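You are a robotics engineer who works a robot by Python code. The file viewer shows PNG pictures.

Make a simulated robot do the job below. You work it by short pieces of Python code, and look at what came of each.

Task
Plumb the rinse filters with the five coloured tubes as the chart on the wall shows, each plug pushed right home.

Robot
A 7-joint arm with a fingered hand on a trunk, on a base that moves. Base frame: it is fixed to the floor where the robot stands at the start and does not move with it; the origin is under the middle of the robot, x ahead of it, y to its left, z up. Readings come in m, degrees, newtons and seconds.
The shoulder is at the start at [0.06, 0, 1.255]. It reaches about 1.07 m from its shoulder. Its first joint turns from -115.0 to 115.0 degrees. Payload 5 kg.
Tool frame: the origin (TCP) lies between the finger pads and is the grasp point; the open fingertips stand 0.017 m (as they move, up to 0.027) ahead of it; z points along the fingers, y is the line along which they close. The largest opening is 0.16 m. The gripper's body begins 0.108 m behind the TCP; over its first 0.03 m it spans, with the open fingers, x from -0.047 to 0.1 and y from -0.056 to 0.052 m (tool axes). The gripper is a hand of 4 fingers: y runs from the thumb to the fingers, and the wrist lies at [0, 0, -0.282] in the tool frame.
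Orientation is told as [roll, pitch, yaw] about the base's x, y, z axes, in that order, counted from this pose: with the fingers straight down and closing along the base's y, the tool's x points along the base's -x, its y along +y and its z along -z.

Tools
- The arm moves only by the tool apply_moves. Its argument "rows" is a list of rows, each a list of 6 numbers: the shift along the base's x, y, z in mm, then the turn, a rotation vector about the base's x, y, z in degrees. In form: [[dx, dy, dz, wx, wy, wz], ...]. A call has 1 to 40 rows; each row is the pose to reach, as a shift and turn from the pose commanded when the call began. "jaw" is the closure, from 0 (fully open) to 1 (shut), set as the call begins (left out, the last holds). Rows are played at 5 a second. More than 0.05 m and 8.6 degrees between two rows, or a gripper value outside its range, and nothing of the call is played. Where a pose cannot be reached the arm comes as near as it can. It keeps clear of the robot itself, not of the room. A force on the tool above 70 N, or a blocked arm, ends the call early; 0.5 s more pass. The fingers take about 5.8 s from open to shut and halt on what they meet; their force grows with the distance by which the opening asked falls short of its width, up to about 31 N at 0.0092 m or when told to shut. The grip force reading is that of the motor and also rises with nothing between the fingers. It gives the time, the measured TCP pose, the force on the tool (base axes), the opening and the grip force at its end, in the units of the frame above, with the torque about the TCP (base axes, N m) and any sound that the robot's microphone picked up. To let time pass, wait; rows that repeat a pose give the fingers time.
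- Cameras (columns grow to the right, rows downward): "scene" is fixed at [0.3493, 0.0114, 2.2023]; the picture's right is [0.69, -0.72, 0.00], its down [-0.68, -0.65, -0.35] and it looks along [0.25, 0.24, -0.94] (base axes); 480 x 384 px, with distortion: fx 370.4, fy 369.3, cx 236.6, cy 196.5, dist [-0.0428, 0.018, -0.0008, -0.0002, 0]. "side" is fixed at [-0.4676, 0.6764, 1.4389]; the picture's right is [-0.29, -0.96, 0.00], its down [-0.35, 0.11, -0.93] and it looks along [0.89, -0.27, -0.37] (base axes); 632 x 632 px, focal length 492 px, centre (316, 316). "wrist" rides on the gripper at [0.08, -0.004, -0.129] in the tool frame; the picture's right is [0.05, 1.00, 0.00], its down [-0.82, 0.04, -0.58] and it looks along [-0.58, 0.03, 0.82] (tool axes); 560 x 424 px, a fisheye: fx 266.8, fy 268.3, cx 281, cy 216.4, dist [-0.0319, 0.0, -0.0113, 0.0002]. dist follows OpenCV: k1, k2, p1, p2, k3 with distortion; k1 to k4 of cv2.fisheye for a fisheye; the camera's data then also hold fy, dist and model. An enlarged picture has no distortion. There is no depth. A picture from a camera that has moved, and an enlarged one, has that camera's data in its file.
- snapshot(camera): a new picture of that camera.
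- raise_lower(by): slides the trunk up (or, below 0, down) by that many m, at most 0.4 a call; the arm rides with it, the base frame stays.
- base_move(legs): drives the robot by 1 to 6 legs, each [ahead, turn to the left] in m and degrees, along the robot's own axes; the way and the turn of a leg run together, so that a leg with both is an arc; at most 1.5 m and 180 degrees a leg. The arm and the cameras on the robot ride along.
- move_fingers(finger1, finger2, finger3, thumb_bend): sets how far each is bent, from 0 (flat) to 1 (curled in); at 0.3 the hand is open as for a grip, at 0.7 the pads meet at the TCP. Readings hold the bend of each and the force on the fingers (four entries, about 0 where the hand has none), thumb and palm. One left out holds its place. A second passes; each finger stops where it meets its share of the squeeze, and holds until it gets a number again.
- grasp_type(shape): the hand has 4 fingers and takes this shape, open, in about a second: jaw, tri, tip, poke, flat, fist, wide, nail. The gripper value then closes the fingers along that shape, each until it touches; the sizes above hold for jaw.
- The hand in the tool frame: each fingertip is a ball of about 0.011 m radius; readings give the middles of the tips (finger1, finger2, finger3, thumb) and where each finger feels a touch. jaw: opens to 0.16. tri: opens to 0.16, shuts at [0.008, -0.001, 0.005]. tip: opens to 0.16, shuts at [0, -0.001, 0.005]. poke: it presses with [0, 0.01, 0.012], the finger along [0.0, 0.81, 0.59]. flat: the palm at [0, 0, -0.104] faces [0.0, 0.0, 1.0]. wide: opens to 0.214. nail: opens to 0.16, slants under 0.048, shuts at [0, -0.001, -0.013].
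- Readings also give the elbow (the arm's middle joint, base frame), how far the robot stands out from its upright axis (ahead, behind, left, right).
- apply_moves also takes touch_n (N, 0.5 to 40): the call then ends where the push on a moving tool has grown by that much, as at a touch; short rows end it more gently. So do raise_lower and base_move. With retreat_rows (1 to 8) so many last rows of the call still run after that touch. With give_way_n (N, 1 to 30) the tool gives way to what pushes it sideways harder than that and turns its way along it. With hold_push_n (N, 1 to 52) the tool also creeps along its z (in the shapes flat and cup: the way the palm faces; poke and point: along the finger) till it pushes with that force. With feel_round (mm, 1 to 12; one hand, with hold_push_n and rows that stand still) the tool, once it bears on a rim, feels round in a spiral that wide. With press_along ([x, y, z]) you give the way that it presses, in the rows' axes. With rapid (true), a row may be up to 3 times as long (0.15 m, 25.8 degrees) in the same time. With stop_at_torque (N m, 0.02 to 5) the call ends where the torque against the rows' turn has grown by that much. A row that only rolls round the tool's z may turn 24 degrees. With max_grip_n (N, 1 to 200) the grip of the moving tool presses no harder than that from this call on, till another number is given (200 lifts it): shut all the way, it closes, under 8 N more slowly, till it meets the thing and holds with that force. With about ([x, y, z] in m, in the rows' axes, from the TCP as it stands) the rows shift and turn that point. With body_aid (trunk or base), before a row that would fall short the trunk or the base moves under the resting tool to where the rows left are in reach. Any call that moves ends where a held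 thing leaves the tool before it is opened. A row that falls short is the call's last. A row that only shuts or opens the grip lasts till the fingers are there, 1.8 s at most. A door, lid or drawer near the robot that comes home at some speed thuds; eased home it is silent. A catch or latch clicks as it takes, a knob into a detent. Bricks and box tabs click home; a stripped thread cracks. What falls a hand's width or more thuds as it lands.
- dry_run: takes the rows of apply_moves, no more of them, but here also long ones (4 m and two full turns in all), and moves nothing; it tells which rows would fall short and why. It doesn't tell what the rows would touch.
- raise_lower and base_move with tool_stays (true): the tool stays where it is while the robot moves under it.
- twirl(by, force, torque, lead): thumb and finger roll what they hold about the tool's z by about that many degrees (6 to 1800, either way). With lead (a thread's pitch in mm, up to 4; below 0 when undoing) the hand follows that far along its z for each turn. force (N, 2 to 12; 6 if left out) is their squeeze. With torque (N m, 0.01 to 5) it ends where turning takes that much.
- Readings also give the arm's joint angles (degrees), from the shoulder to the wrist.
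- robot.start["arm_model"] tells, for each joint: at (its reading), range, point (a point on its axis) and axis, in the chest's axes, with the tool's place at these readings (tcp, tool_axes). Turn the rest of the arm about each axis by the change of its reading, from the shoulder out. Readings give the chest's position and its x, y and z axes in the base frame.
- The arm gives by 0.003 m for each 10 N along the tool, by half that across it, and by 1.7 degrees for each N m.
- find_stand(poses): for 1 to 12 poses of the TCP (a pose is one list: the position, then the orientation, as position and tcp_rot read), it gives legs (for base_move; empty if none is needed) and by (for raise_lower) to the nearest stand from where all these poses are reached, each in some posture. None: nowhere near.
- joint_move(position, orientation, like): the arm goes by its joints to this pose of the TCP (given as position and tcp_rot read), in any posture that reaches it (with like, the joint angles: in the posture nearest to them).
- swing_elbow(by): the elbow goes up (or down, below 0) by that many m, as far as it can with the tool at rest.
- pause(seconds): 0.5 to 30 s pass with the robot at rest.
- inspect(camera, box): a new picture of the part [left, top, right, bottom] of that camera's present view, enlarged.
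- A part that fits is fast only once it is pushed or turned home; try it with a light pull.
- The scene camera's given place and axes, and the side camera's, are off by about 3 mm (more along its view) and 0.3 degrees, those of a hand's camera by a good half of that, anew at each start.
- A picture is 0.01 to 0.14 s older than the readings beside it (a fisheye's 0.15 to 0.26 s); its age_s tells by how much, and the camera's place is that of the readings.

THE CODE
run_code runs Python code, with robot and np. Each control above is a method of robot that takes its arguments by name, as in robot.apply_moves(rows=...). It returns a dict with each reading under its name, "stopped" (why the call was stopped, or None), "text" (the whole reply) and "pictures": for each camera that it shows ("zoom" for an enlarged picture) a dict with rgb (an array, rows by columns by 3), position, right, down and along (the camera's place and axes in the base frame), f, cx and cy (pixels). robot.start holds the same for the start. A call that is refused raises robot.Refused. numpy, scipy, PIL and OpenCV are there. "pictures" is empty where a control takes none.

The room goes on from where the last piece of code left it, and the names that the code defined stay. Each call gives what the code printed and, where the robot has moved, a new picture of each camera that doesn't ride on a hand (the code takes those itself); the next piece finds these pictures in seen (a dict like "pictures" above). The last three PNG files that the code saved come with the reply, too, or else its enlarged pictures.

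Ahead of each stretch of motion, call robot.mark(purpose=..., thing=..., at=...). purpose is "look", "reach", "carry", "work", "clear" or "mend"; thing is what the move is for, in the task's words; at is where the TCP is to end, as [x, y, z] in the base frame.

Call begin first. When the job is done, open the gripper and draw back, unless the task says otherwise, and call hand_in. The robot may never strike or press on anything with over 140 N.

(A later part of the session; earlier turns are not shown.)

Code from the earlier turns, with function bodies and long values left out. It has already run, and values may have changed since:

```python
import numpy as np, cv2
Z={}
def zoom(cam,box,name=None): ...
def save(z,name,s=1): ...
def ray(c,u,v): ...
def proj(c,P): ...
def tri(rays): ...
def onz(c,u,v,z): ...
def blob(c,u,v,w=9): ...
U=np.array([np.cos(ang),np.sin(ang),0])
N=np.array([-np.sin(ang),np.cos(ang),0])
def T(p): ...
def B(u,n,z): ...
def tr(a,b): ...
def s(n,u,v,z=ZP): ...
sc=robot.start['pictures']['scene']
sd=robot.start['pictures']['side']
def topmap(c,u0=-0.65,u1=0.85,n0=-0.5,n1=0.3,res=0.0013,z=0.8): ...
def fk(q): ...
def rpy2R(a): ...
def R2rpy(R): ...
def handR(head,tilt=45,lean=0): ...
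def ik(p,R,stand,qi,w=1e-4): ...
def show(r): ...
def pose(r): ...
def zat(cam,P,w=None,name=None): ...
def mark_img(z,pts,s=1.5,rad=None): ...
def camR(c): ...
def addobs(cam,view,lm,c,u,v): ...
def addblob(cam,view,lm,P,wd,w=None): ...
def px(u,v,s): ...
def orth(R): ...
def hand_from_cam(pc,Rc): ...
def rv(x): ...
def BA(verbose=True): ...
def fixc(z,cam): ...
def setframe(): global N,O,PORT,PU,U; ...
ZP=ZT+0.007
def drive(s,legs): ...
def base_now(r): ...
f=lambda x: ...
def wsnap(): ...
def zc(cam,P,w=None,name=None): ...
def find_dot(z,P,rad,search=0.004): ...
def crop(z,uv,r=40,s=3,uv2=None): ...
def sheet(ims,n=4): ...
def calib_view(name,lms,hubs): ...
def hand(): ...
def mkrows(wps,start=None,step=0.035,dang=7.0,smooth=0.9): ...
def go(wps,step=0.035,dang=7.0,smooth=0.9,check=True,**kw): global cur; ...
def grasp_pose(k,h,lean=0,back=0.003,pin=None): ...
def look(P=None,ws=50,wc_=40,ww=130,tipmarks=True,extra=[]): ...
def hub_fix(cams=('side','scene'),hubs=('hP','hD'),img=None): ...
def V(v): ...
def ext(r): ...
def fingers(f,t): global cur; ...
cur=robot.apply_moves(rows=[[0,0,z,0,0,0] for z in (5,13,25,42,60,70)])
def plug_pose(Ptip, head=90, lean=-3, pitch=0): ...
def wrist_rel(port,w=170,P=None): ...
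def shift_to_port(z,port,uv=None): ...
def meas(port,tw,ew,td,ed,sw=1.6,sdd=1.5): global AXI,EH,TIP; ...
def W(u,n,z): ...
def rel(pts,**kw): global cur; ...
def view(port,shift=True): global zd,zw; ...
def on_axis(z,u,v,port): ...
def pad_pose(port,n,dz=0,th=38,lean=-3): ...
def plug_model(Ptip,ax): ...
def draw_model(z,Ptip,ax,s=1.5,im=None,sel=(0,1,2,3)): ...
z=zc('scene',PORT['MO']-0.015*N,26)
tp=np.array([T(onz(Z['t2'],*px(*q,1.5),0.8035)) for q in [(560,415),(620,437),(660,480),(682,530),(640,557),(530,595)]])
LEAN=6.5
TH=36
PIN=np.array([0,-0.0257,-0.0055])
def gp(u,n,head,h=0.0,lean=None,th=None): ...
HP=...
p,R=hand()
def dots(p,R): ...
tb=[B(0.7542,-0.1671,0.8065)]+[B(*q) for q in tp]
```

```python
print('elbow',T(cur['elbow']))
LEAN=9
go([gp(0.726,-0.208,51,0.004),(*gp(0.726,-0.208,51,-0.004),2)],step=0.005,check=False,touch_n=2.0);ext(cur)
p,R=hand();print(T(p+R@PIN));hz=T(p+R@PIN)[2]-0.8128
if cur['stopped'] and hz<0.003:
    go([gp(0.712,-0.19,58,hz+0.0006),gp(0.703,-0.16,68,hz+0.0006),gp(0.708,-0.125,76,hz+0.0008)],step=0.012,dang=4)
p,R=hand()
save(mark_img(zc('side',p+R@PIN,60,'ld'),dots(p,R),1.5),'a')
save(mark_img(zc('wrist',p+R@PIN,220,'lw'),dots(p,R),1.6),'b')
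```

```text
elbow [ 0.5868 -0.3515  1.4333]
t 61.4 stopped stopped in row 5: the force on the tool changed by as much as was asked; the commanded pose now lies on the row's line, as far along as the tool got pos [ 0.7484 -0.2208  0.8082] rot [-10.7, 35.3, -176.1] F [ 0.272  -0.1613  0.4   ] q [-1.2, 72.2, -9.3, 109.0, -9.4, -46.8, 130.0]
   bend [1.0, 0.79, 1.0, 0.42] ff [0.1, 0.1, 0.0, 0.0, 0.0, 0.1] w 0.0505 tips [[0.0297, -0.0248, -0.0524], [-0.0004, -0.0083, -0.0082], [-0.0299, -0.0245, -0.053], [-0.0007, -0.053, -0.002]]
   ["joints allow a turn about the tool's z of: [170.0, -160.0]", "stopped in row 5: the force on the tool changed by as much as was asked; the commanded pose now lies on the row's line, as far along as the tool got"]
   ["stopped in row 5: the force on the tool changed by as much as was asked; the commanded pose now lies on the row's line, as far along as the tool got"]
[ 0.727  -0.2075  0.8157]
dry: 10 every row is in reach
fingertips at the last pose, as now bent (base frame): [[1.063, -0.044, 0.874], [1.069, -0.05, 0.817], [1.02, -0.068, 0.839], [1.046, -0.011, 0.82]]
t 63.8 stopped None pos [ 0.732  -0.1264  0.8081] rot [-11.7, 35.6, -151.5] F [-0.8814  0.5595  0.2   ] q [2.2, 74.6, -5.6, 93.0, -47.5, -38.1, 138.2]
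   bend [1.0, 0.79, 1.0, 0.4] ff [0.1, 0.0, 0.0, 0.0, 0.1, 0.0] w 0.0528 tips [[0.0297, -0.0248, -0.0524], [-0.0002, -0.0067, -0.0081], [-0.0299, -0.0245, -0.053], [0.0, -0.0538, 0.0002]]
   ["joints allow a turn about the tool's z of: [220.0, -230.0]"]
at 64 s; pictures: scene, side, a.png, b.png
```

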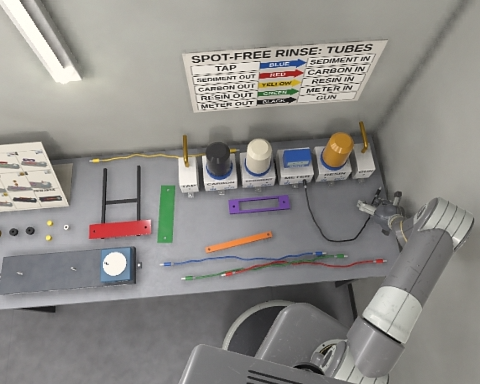

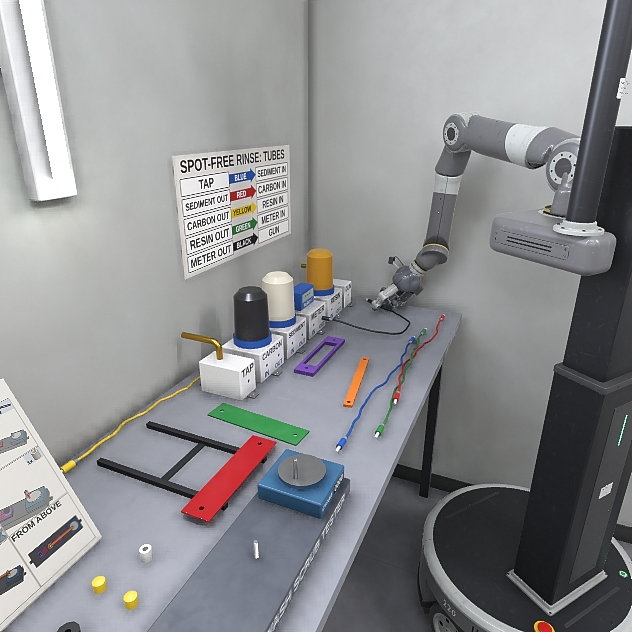

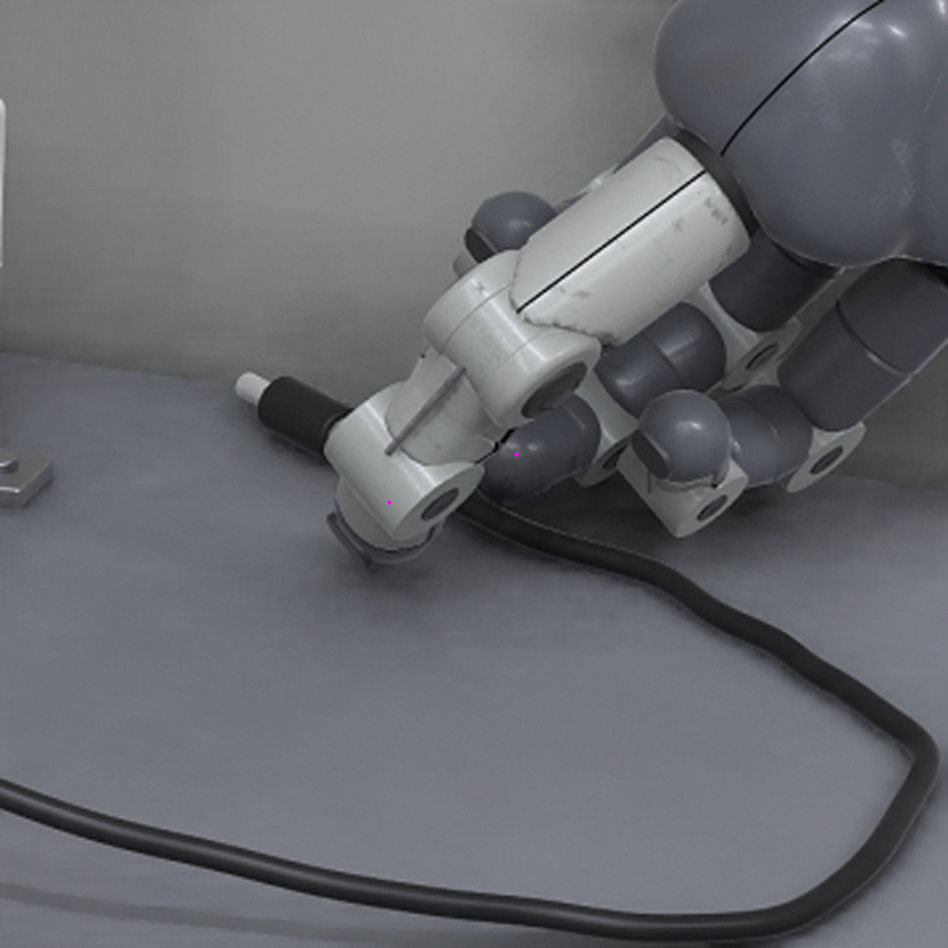

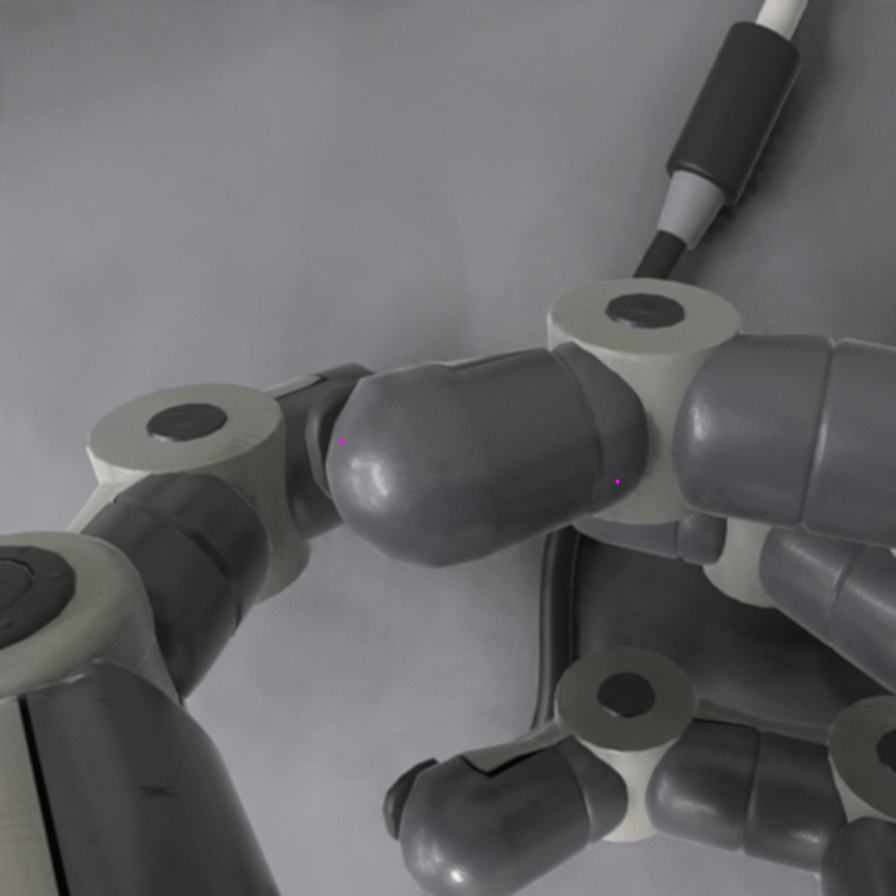

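```python
def plug_from(z,a,b,s,la=0.016,lb=0.0527):
    A=T(onz(z,*px(*a,s),ZP));Bq=T(onz(z,*px(*b,s),ZP));d=A-Bq;L=np.linalg.norm(d);d/=L
    c=(A+Bq)/2+d*((la+lb)/2-0.0292);hd=np.degrees(np.arctan2(d[1],d[0]));print('centre',c,'head',hd,'len err',L-(lb-la));return c,hd
plug_from(Z['lw'],(769,42),(676,239),1.6)
robot.mark(purpose='mend',thing='second black tube plug',at=(np.array(cur['position'])+W(-0.045,-0.04,0)).tolist())
p,R=hand();th_=p+R@np.array(cur['fingertips'][3]);a=np.radians(76);f=np.cos(a)*U+np.sin(a)*N
dR=rv(f*np.radians(3.0));p1=th_+dR@(p-th_);R1=dR@R
go([(p1,R1)],check=False);ext(cur)
rel([(-3,-3,0),(-10,-9,0),(-20,-18,0),(-31,-27,0),(-41,-36,0),(-45,-40,0)])
p,R=hand()
save(mark_img(zc('scene',p+R@PIN,70,'ls'),dots(p,R),2),'a')
save(mark_img(zc('wrist',p+R@PIN+0.025*f,220,'lw'),dots(p,R),1.6),'b')
```

```text
centre [ 0.7577 -0.07    0.8065] head 52.69105900549173 len err 0.000771103413563845
t 64.4 stopped None pos [ 0.7327 -0.1268  0.8052] rot [-15.0, 34.8, -153.6] F [0.6149 0.6648 1.8   ] q [4.5, 75.5, -4.1, 90.8, -53.9, -37.9, 143.7]
   bend [1.0, 0.79, 1.0, 0.4] ff [0.0, 0.0, 0.0, 0.0, 0.0, 0.0] w 0.0528 tips [[0.0297, -0.0248, -0.0524], [0.0006, -0.0075, -0.009], [-0.0299, -0.0245, -0.053], [0.0, -0.0538, 0.0002]]
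   ["joints allow a turn about the tool's z of: [220.0, -250.0]"]
t 66.0 stopped None pos [ 0.6876 -0.1677  0.8064] rot [-15.0, 34.9, -153.6] F [ 0.5339 -0.4637  0.6   ] q [3.1, 73.2, -4.7, 101.9, -40.9, -43.8, 132.8]
   bend [1.0, 0.79, 1.0, 0.4] ff [0.0, 0.0, 0.1, 0.0, 0.0, 0.0] w 0.0528 tips [[0.0297, -0.0248, -0.0524], [0.0003, -0.008, -0.0083], [-0.0299, -0.0245, -0.053], [0.0, -0.0538, 0.0002]]
at 66 s; pictures: scene, side, a.png, b.png
```

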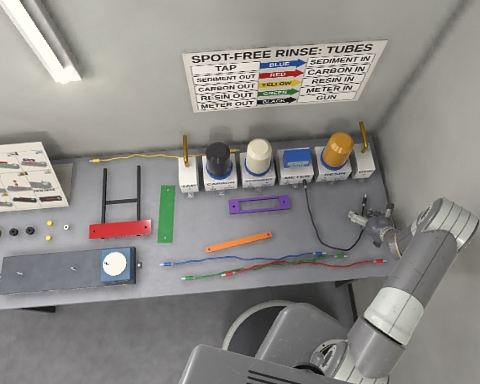

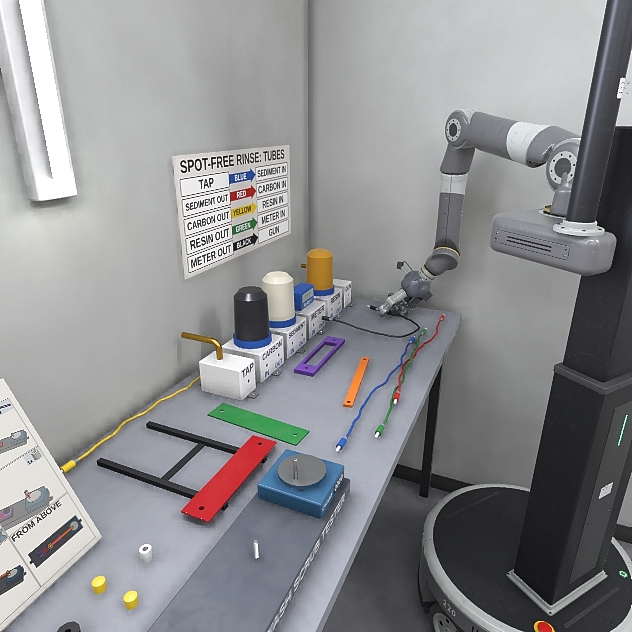

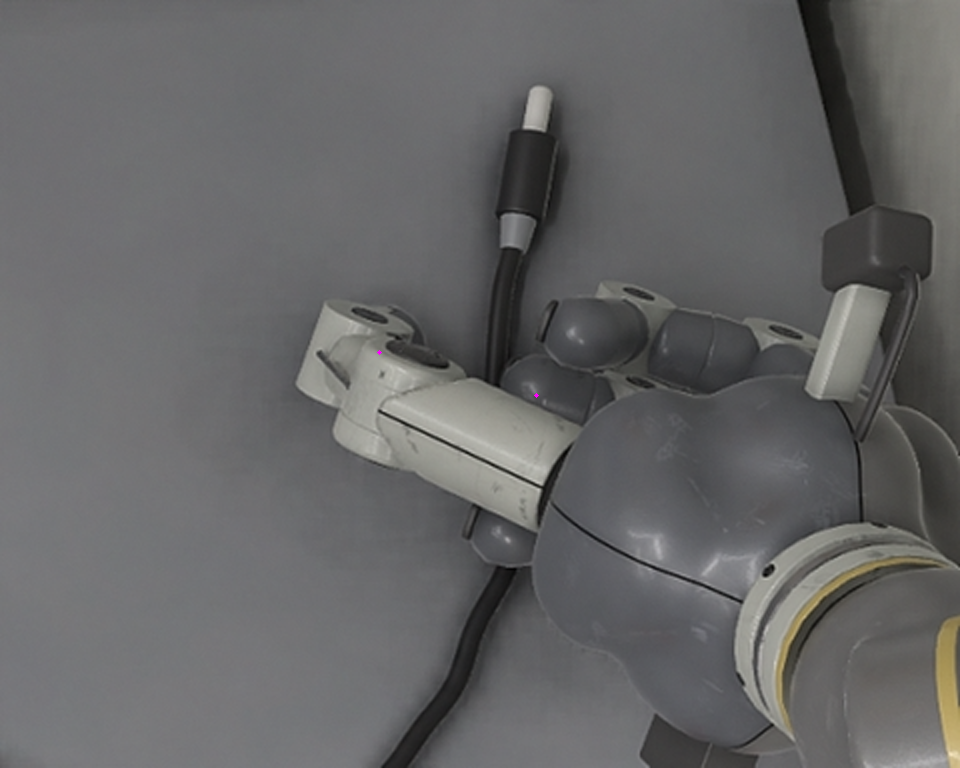

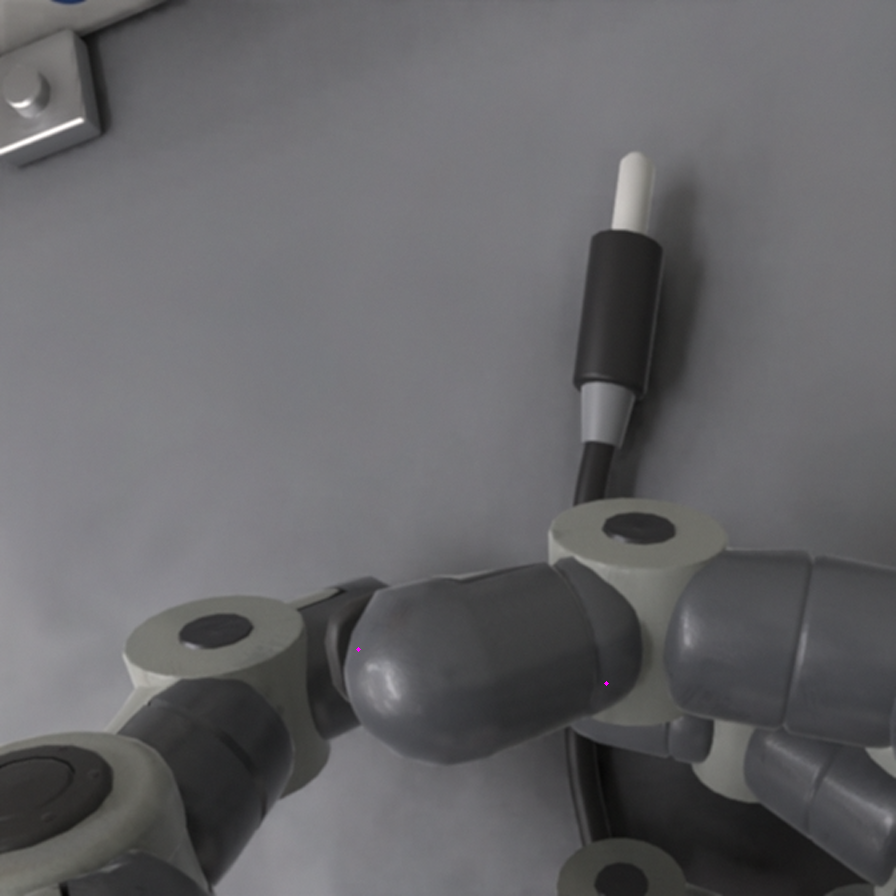

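```python
c,hd=plug_from(Z['ls'],(541,87),(513,250),2,0.0,0.0527)
LEAN=7;PIN=np.array([0,-0.0225,-0.0045])
def gpl(c,hd,h,back=0.003,**kw):
    a=np.radians(hd);return gp(c[0]-back*np.cos(a),c[1]-back*np.sin(a),hd,h,**kw)
robot.mark(purpose='reach',thing='second black tube plug',at=gpl(c,hd,0)[0].tolist())
p,R=hand()
go([(p+W(0.005,0.0,0.008),R,2),gpl(c,hd,0.014)],step=0.018,dang=5,smooth=0.6,check=False)
fingers(0.77,0.465)
p,R=hand()
save(mark_img(zc('scene',p+R@PIN,40,'ls'),dots(p,R),2),'a')
save(mark_img(zc('wrist',p+R@PIN,170,'lw'),dots(p,R),1.6),'b')
save(mark_img(zc('side',p+R@PIN,40,'ld'),dots(p,R),1.5),'c')
```

```text
centre [ 0.6945 -0.1009  0.8065] head 69.18218909432734 len err 0.0006937214352529877
t 68.0 stopped None pos [ 0.7129 -0.1082  0.8195] rot [-9.0, 35.8, -157.0] F [ 0.1964 -0.2268 -0.8   ] q [-4.4, 72.4, -6.4, 96.8, -30.3, -35.4, 131.1]
   bend [1.0, 0.79, 1.0, 0.4] ff [0.1, 0.0, 0.1, 0.0, 0.1, 0.1] w 0.0528 tips [[0.0297, -0.0248, -0.0524], [0.0003, -0.008, -0.0083], [-0.0299, -0.0245, -0.053], [0.0, -0.0538, 0.0002]]
   ["joints allow a turn about the tool's z of: [190.0, -190.0]"]
t 69.0 stopped None pos [ 0.7133 -0.1085  0.8196] rot [-9.0, 36.0, -156.9] F [ 0.3476 -0.0958 -0.3   ] q [-4.4, 72.4, -6.5, 96.8, -30.2, -35.5, 131.0]
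   bend [1.0, 0.77, 1.0, 0.42] ff [0.1, 0.0, 0.1, 0.1, 0.0, 0.0] w 0.0492 tips [[0.0297, -0.0248, -0.0524], [0.0, -0.0043, -0.0053], [-0.0299, -0.0245, -0.053], [0.0001, -0.0486, -0.001]]
   ['mean force: [0.02, 0.12, 0.04]']
   gf 0.1
at 69 s; pictures: scene, side, a.png, b.png, c.png
```

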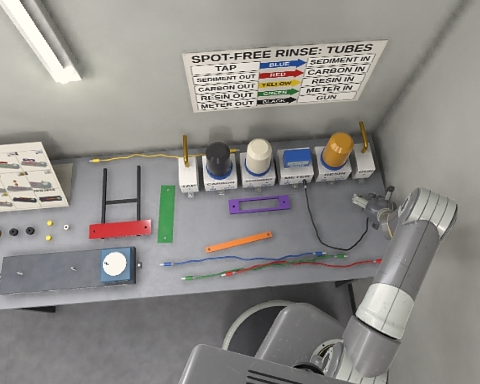

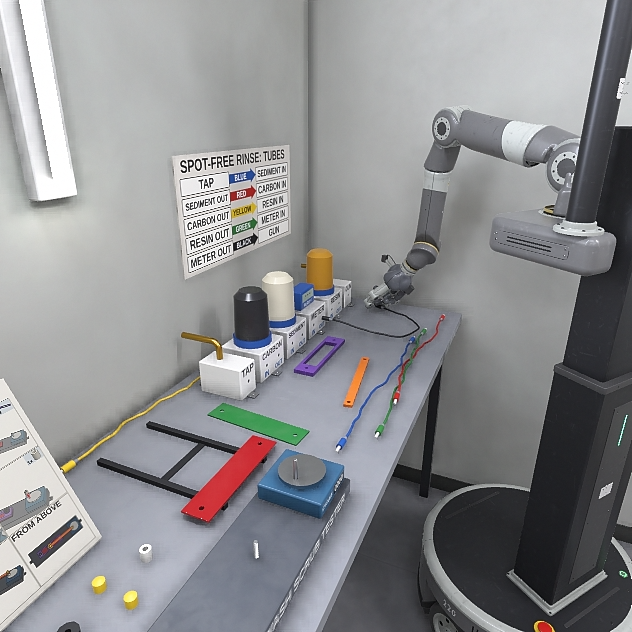

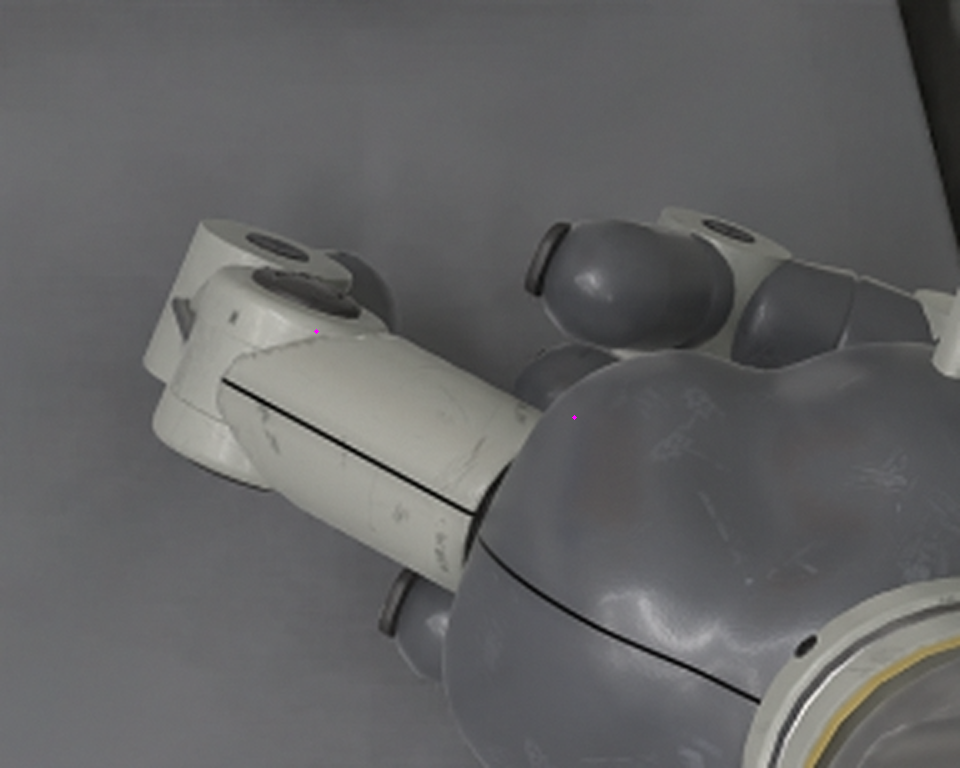

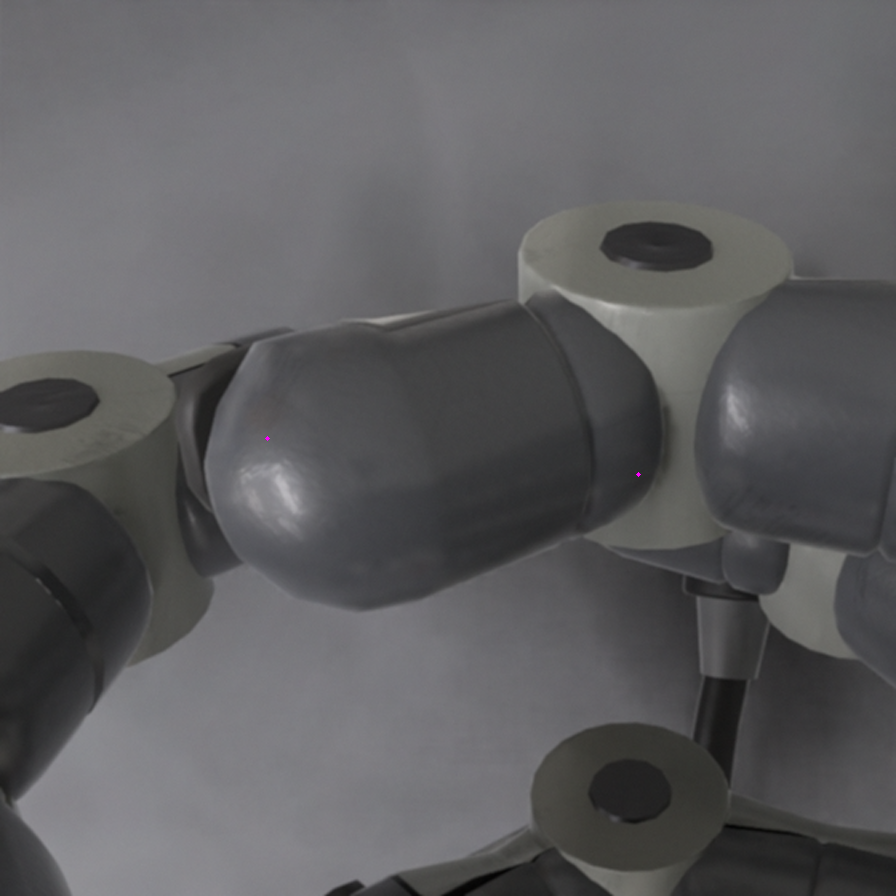

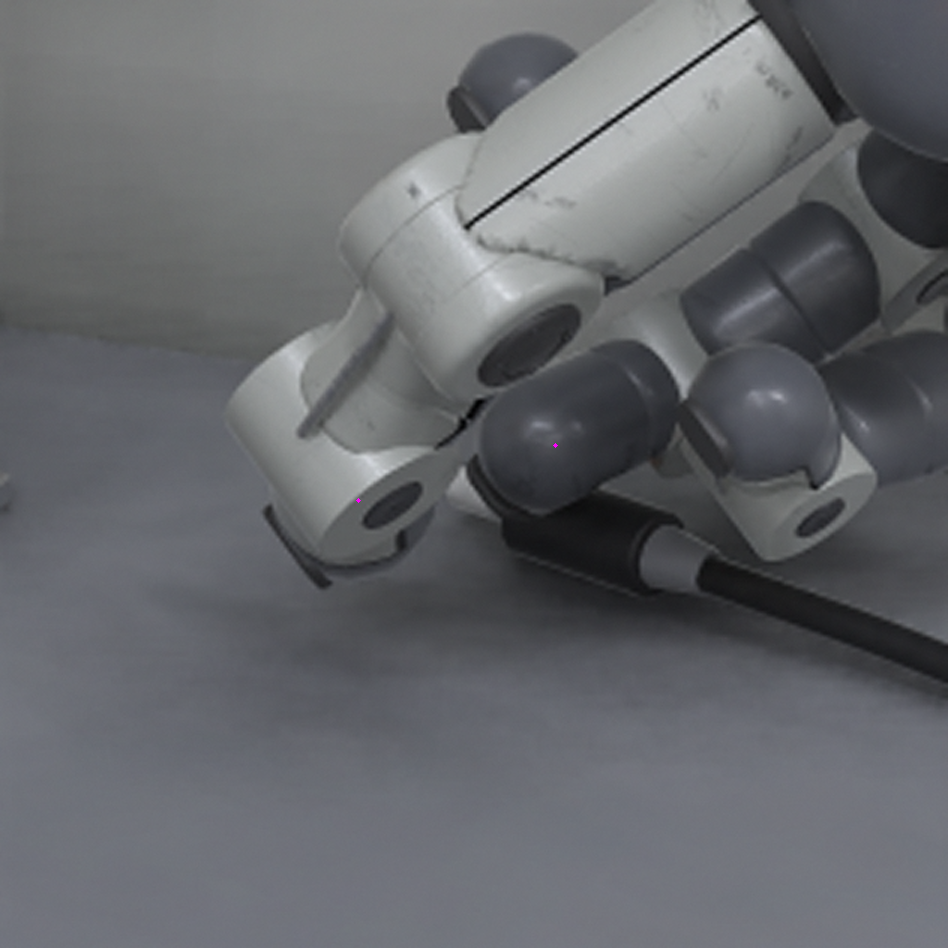

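```python
c,hd=plug_from(Z['ld'],(453,484),(707,576),1.5,0.0,0.0527)
print(T(onz(Z['ld'],*px(707,576,1.5),ZP)),T(onz(Z['lw'],*px(727,679,1.6),ZP)),T(tri([ray(Z['ld'],*px(707,576,1.5)),ray(Z['lw'],*px(727,679,1.6))])[0]))
plug_from(Z['lw'],(735,599),(727,679),1.6,0.0422,0.0527)
q=gpl(c,hd,0);t=T(q[0]+HP@q[1].T);print(t[:,0].max()+0.012)
scf=fixc(sc,'scene');sdf=fixc(sd,'side')
z1=zc('side',B(0.805,0.208,1.15),40);z2=zc('scene',B(0.81,-0.6,0.0),60)
save(mark_img(z1,[B(0.805,0.208,1.15),B(0.815,0.208,1.16),B(0.805,0.218,1.17)],1),'a');save(mark_img(z2,[B(0.80,-0.6,0.0),B(0.81,-0.62,0.0),B(0.82,-0.64,0.0)],2),'b')
```

```text
centre [ 0.7177 -0.1149  0.8065] head 64.71470675068251 len err -1.9946895715716728e-07
[ 0.7077 -0.1361  0.8065] [ 0.7101 -0.138   0.8065] [ 0.7097 -0.1369  0.8059]
centre [ 0.7197 -0.1166  0.8065] head 65.84725413984376 len err -8.889161641777339e-05
0.7869005556920092
at 69 s; pictures: a.png, b.png
```

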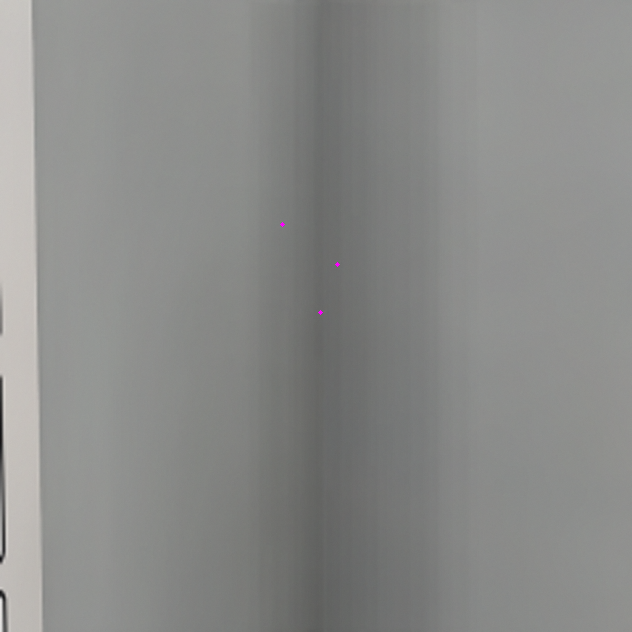

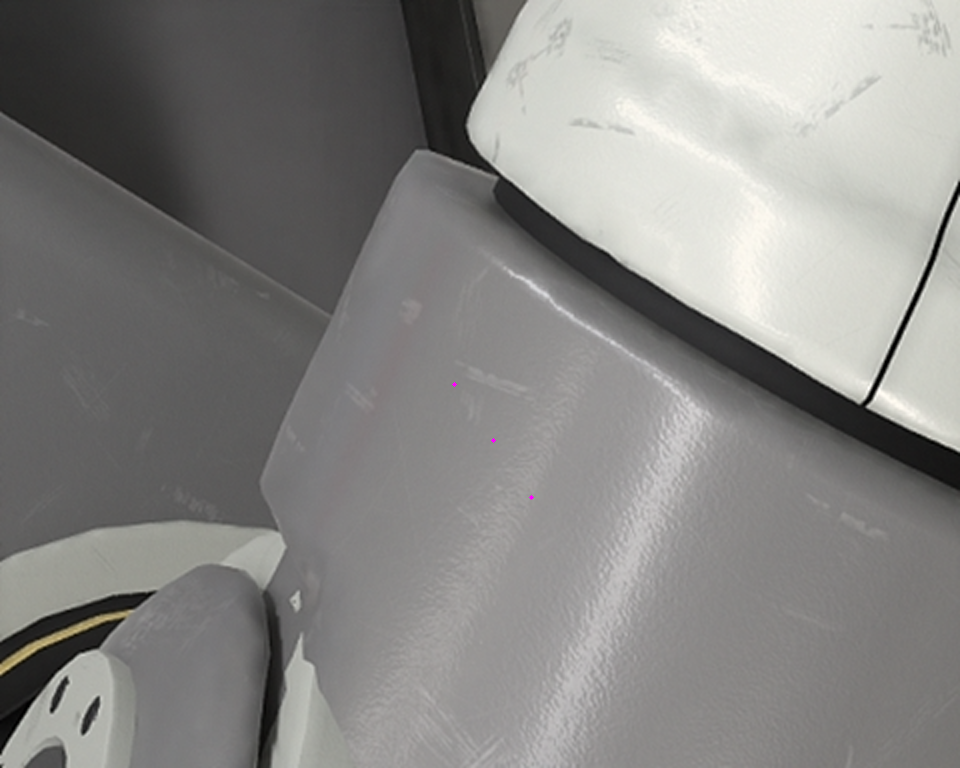

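```python
c=np.array([0.7195,-0.1163,ZP]);hd=65
robot.mark(purpose='reach',thing='second black tube plug',at=gpl(c,hd,0)[0].tolist())
p,R=hand()
go([(p+W(0.004,-0.002,0.005),R),gpl(c,hd,0.017),gpl(c,hd,0.005),(*gpl(c,hd,-0.003),1.5)],step=0.005,smooth=0.5,check=False,touch_n=4.0);ext(cur)
p,R=hand();print(T(p+R@PIN))
def look3():
    p,R=hand()
    save(mark_img(zc('scene',p+R@PIN,40,'ls'),dots(p,R),2),'a')
    save(mark_img(zc('wrist',p+R@PIN,170,'lw'),dots(p,R),1.6),'b')
    save(mark_img(zc('side',p+R@PIN,40,'ld'),dots(p,R),1.5),'c')
look3()
```

```text
t 72.2 stopped stopped in row 13: the force on the tool changed by as much as was asked; the commanded pose now lies on the row's line, as far along as the tool got pos [ 0.7406 -0.1242  0.8083] rot [-8.8, 35.5, -161.0] F [-0.272   0.1613  1.1   ] q [-2.8, 73.8, -7.2, 95.7, -28.5, -35.4, 131.8]
   bend [1.0, 0.77, 1.0, 0.45] ff [0.1, 0.0, 0.1, 0.0, 0.1, 0.0] w 0.0476 tips [[0.0297, -0.0248, -0.0524], [0.0, -0.0043, -0.0053], [-0.0299, -0.0245, -0.053], [0.0005, -0.0478, -0.0036]]
   ["joints allow a turn about the tool's z of: [190.0, -180.0]", "stopped in row 13: the force on the tool changed by as much as was asked; the commanded pose now lies on the row's line, as far along as the tool got"]
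   ["stopped in row 13: the force on the tool changed by as much as was asked; the commanded pose now lies on the row's line, as far along as the tool got"]
[ 0.718  -0.1181  0.8146]
at 72 s; pictures: scene, side, a.png, b.png, c.png
```

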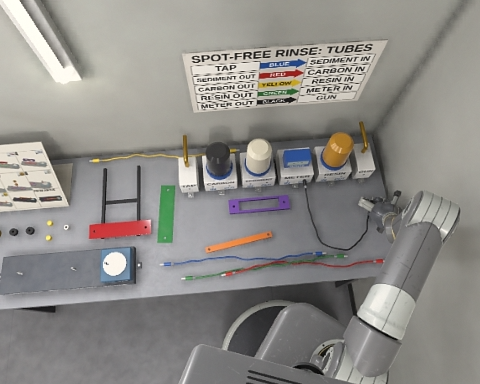

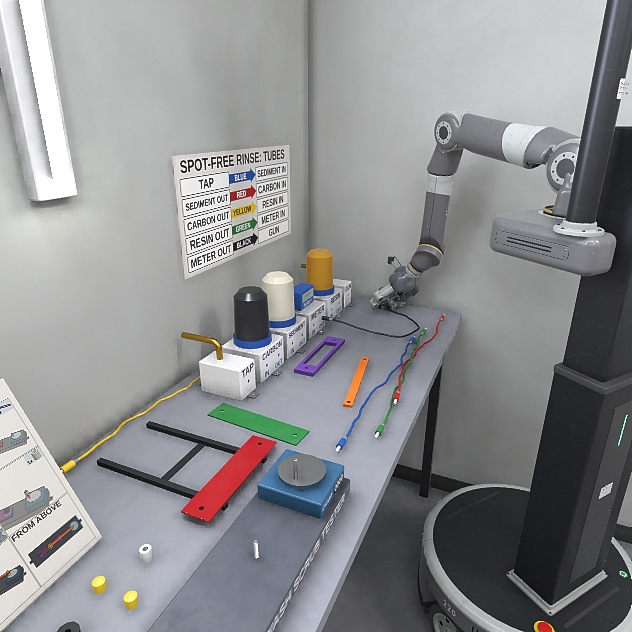

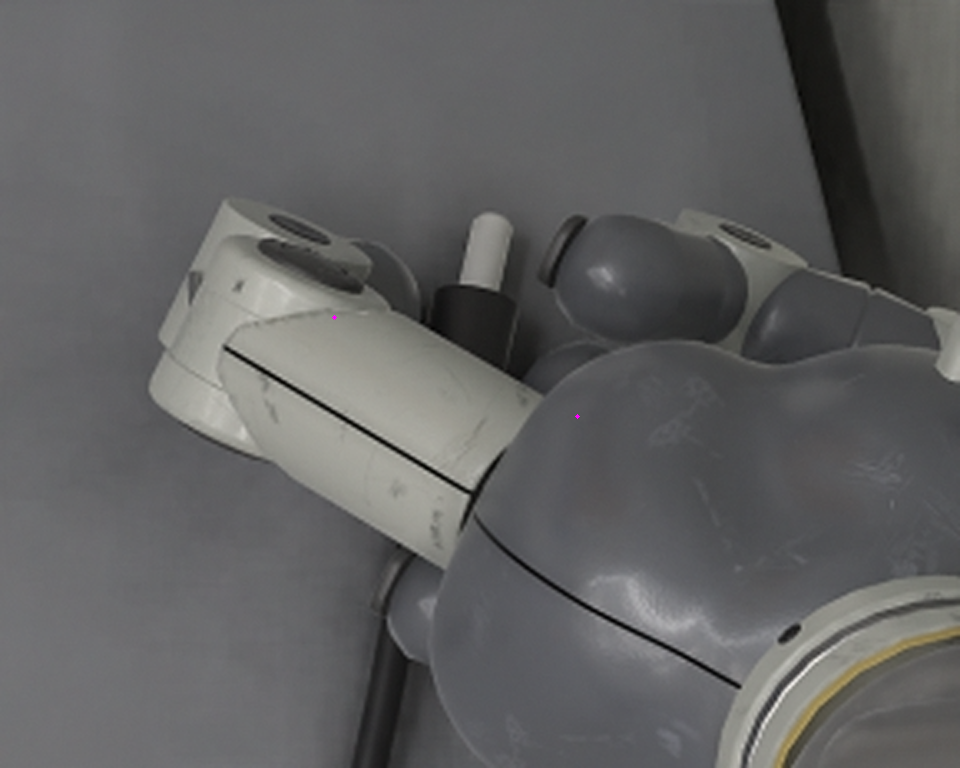

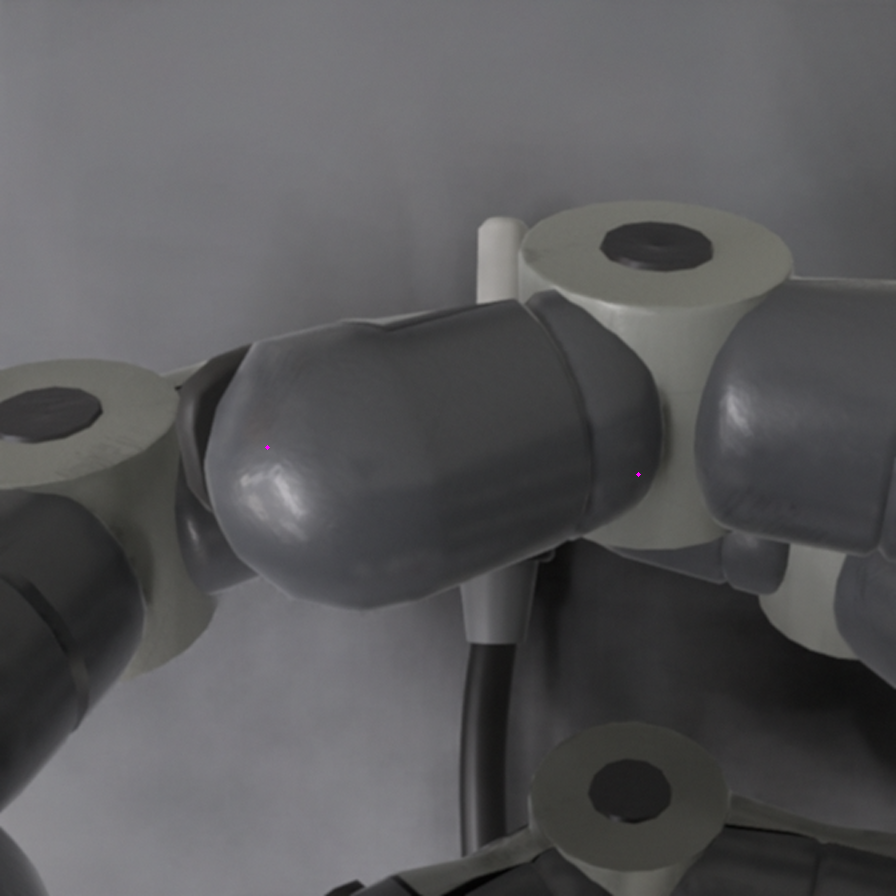

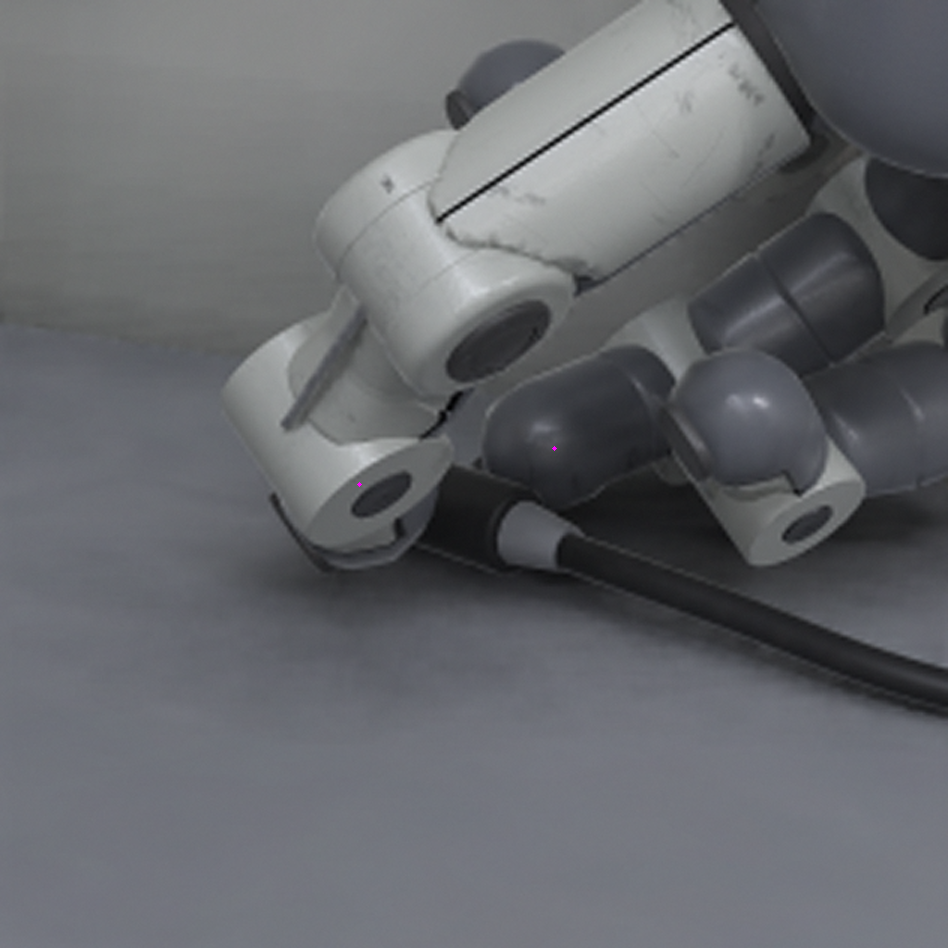

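```python
rel([(0,0,-3)])
cur=robot.move_fingers(thumb_bend=0.62);show(cur);ext(cur)
look3()
```

```text
t 72.9 stopped None pos [ 0.74   -0.1236  0.807 ] rot [-9.2, 35.6, -161.1] F [-0.8713  0.7006  3.5   ] q [-2.6, 74.1, -7.0, 95.3, -28.6, -35.5, 131.8]
   bend [1.0, 0.77, 1.0, 0.44] ff [0.0, 1.5, 0.0, 0.0, 0.7, 0.0] w 0.0467 tips [[0.0297, -0.0248, -0.0524], [0.0, -0.0043, -0.0053], [-0.0299, -0.0245, -0.053], [0.0006, -0.048, -0.0043]]
   ['touch: [-, [-0.0062, -0.0061, 0.005], -, [-0.0078, -0.0452, 0.0109]]']
t 74.2 stopped None pos [ 0.737  -0.1239  0.8117] rot [-9.3, 35.9, -160.8] F [-6.5035  1.2466 16.8   ] q [-2.6, 73.6, -6.9, 95.8, -28.7, -35.7, 131.7]
   bend [1.0, 0.73, 1.0, 0.63] ff [0.0, 26.3, 0.1, 0.0, 24.1, 0.1] w 0.044 tips [[0.0297, -0.0248, -0.0524], [0.0005, 0.0052, -0.0008], [-0.0299, -0.0245, -0.053], [-0.0003, -0.0211, -0.003]]
   ['mean force: [-2.37, 3.08, 9.42]', 'touch: [-, [-0.0032, -0.0016, 0.0036], -, [-0.0032, -0.013, 0.002]]']
at 74 s; pictures: scene, side, a.png, b.png, c.png
```

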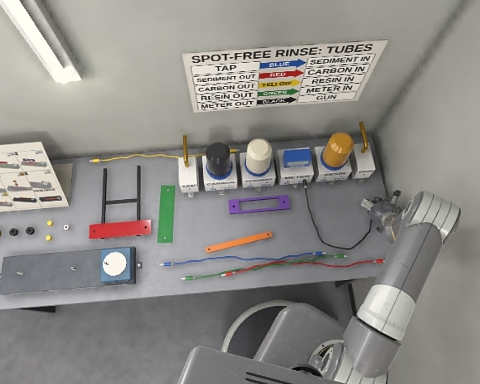

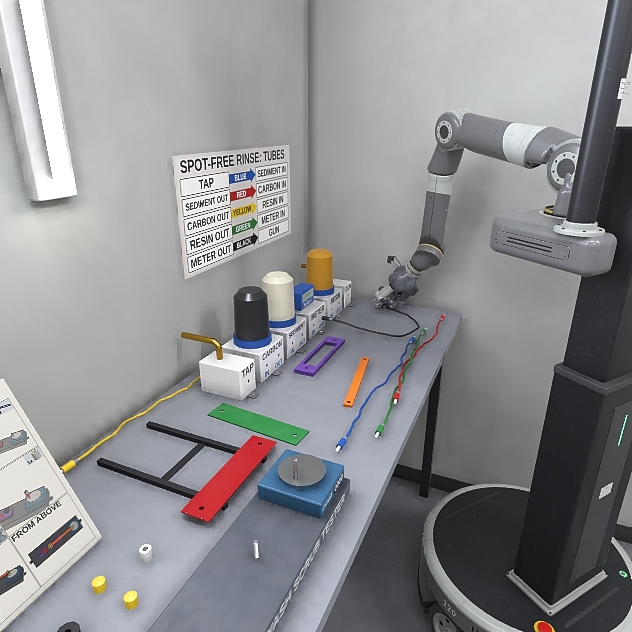

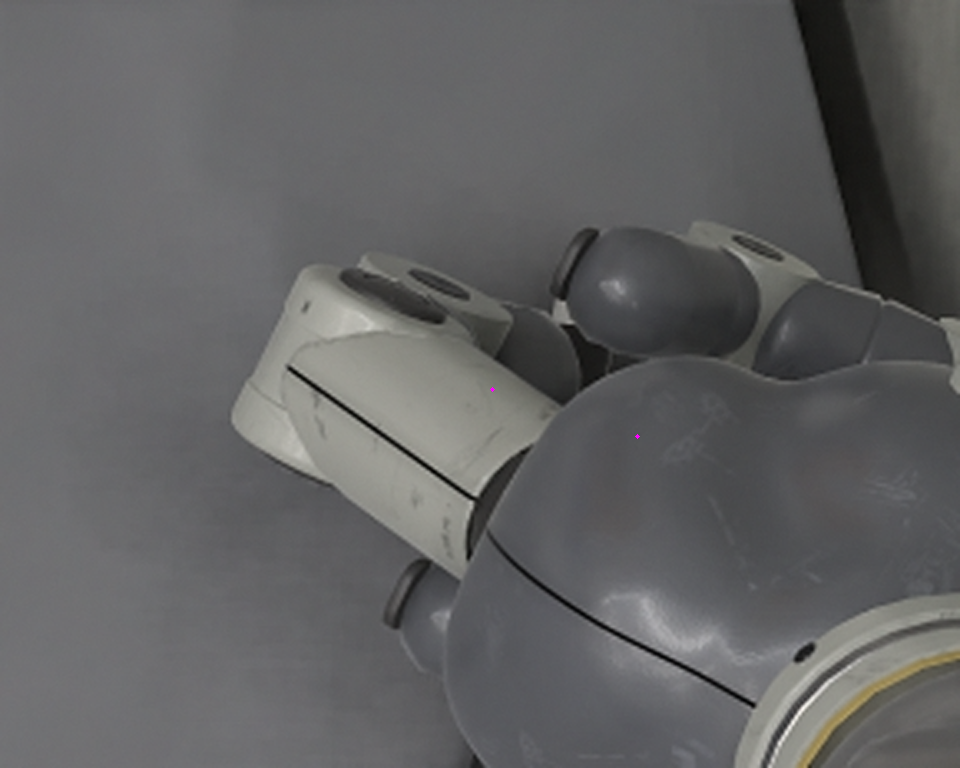

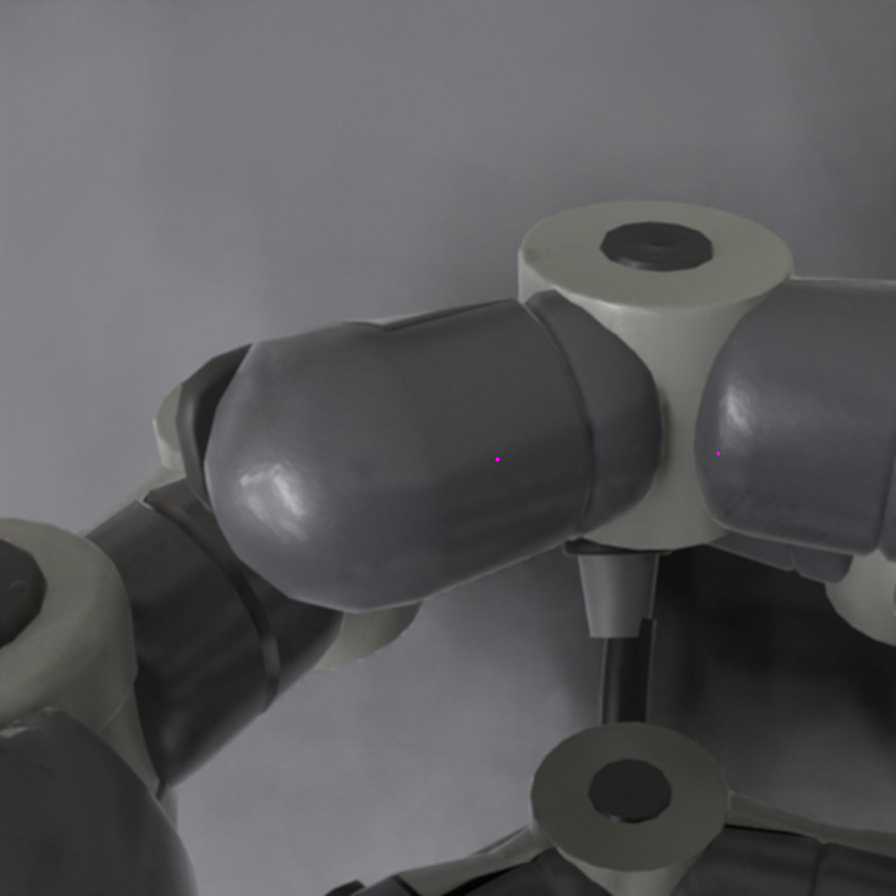

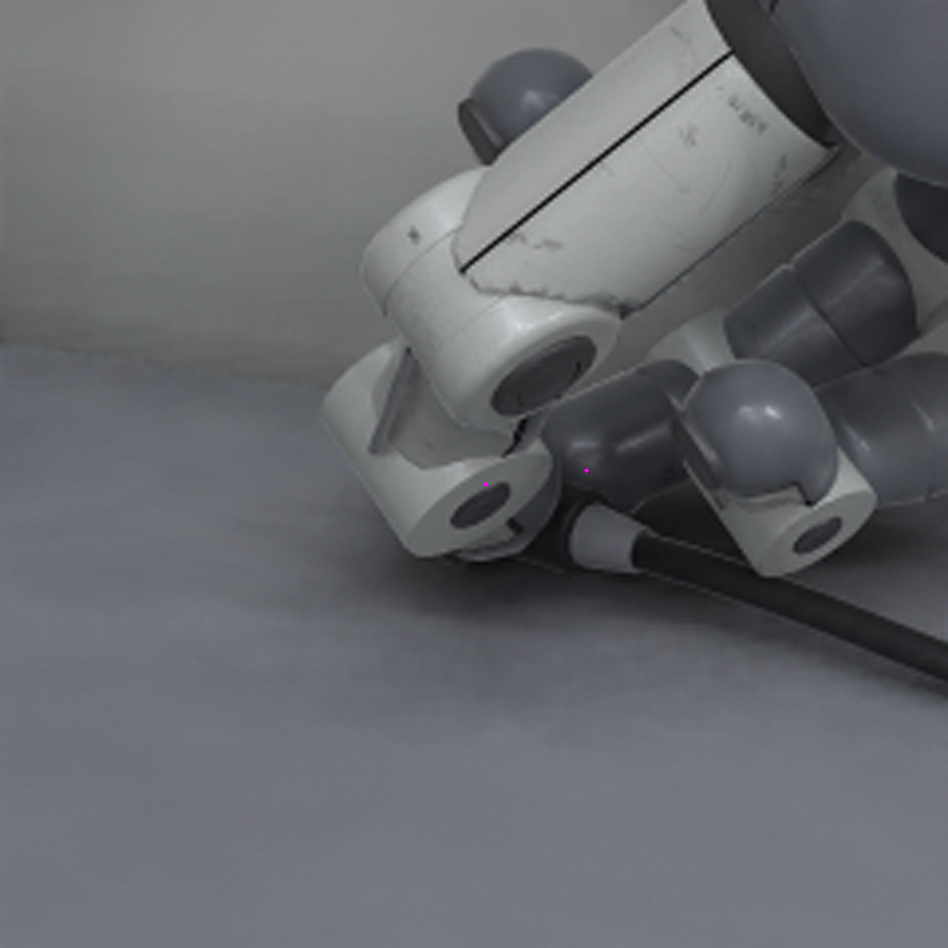

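```python
p,R=hand()
Pe=onz(Z['lw'],*px(620,637,1.6),ZP);a=np.radians(64);ax=np.cos(a)*U+np.sin(a)*N
TIP=R.T@(Pe+0.0527*ax-p);AXI=R.T@ax;print(TIP,AXI)
robot.mark(purpose='carry',thing='second black tube plug',at=plug_pose(PORT['GUN']-0.012*N,lean=2)[0].tolist())
off=W(-0.003,0,0.006)
q=plug_pose(PORT['GUN']-0.013*N,lean=2)
go([(p+W(-0.002,0,0.012),R,3),(p+W(-0.005,0.005,0.03),R,1.5),(q[0]+off,q[1])],step=0.015,dang=5,smooth=0.6,check=False);ext(cur)
view('GUN')
save(mark_img(zc('scene',PORT['GUN']-0.03*N,30,'ls'),[PORT['GUN']],2),'c')
```

```text
[ 0.0214 -0.0043  0.0211] [0.8075 0.0264 0.5892]
t 76.2 stopped stopped in row 7: the held thing left the tool; the commanded pose is now the measured one pos [ 0.7281 -0.1013  0.8364] rot [-7.1, 36.0, -153.8] F [ 1.0326 -0.4286  0.2   ] q [-3.3, 70.4, -6.2, 95.9, -35.4, -32.9, 131.5]
   bend [1.0, 0.77, 1.0, 0.61] ff [0.0, 0.1, 0.0, 0.0, 0.0, 0.0] w 0.0429 tips [[0.0297, -0.0248, -0.0524], [-0.0001, -0.0035, -0.0041], [-0.0299, -0.0245, -0.053], [-0.0001, -0.0229, -0.0038]]
   ["joints allow a turn about the tool's z of: [200.0, -210.0]", 'stopped in row 7: the held thing left the tool; the commanded pose is now the measured one']
   ['stopped in row 7: the held thing left the tool; the commanded pose is now the measured one']
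Traceback (most recent call last):
  File "code34", line 10, in view
    zw,e,b=shift_to_port(zw,port);print('shift',V(e)*1e3)
           ~~~~~~~~~~~~~^^^^^^^^^
  File "code32", line 7, in shift_to_port
    b=find_dot(z,PORT[port],0.0035,0.002) if uv is None else uv
      ~~~~~~~~^^^^^^^^^^^^^^^^^^^^^^^^^^^
  File "code19", line 19, in find_dot
    return blob(zz,u0-k+i[1],v0-k+i[0],int(rad*sca*2.0)+3)
  File "code4", line 37, in blob
    hi=np.percentile(p,80);lo=p[w-1:w+2,w-1:w+2].min()
IndexError: index -1 is out of bounds for axis 0 with size 0
at 76 s; pictures: scene, side, 284_zoom.png
```

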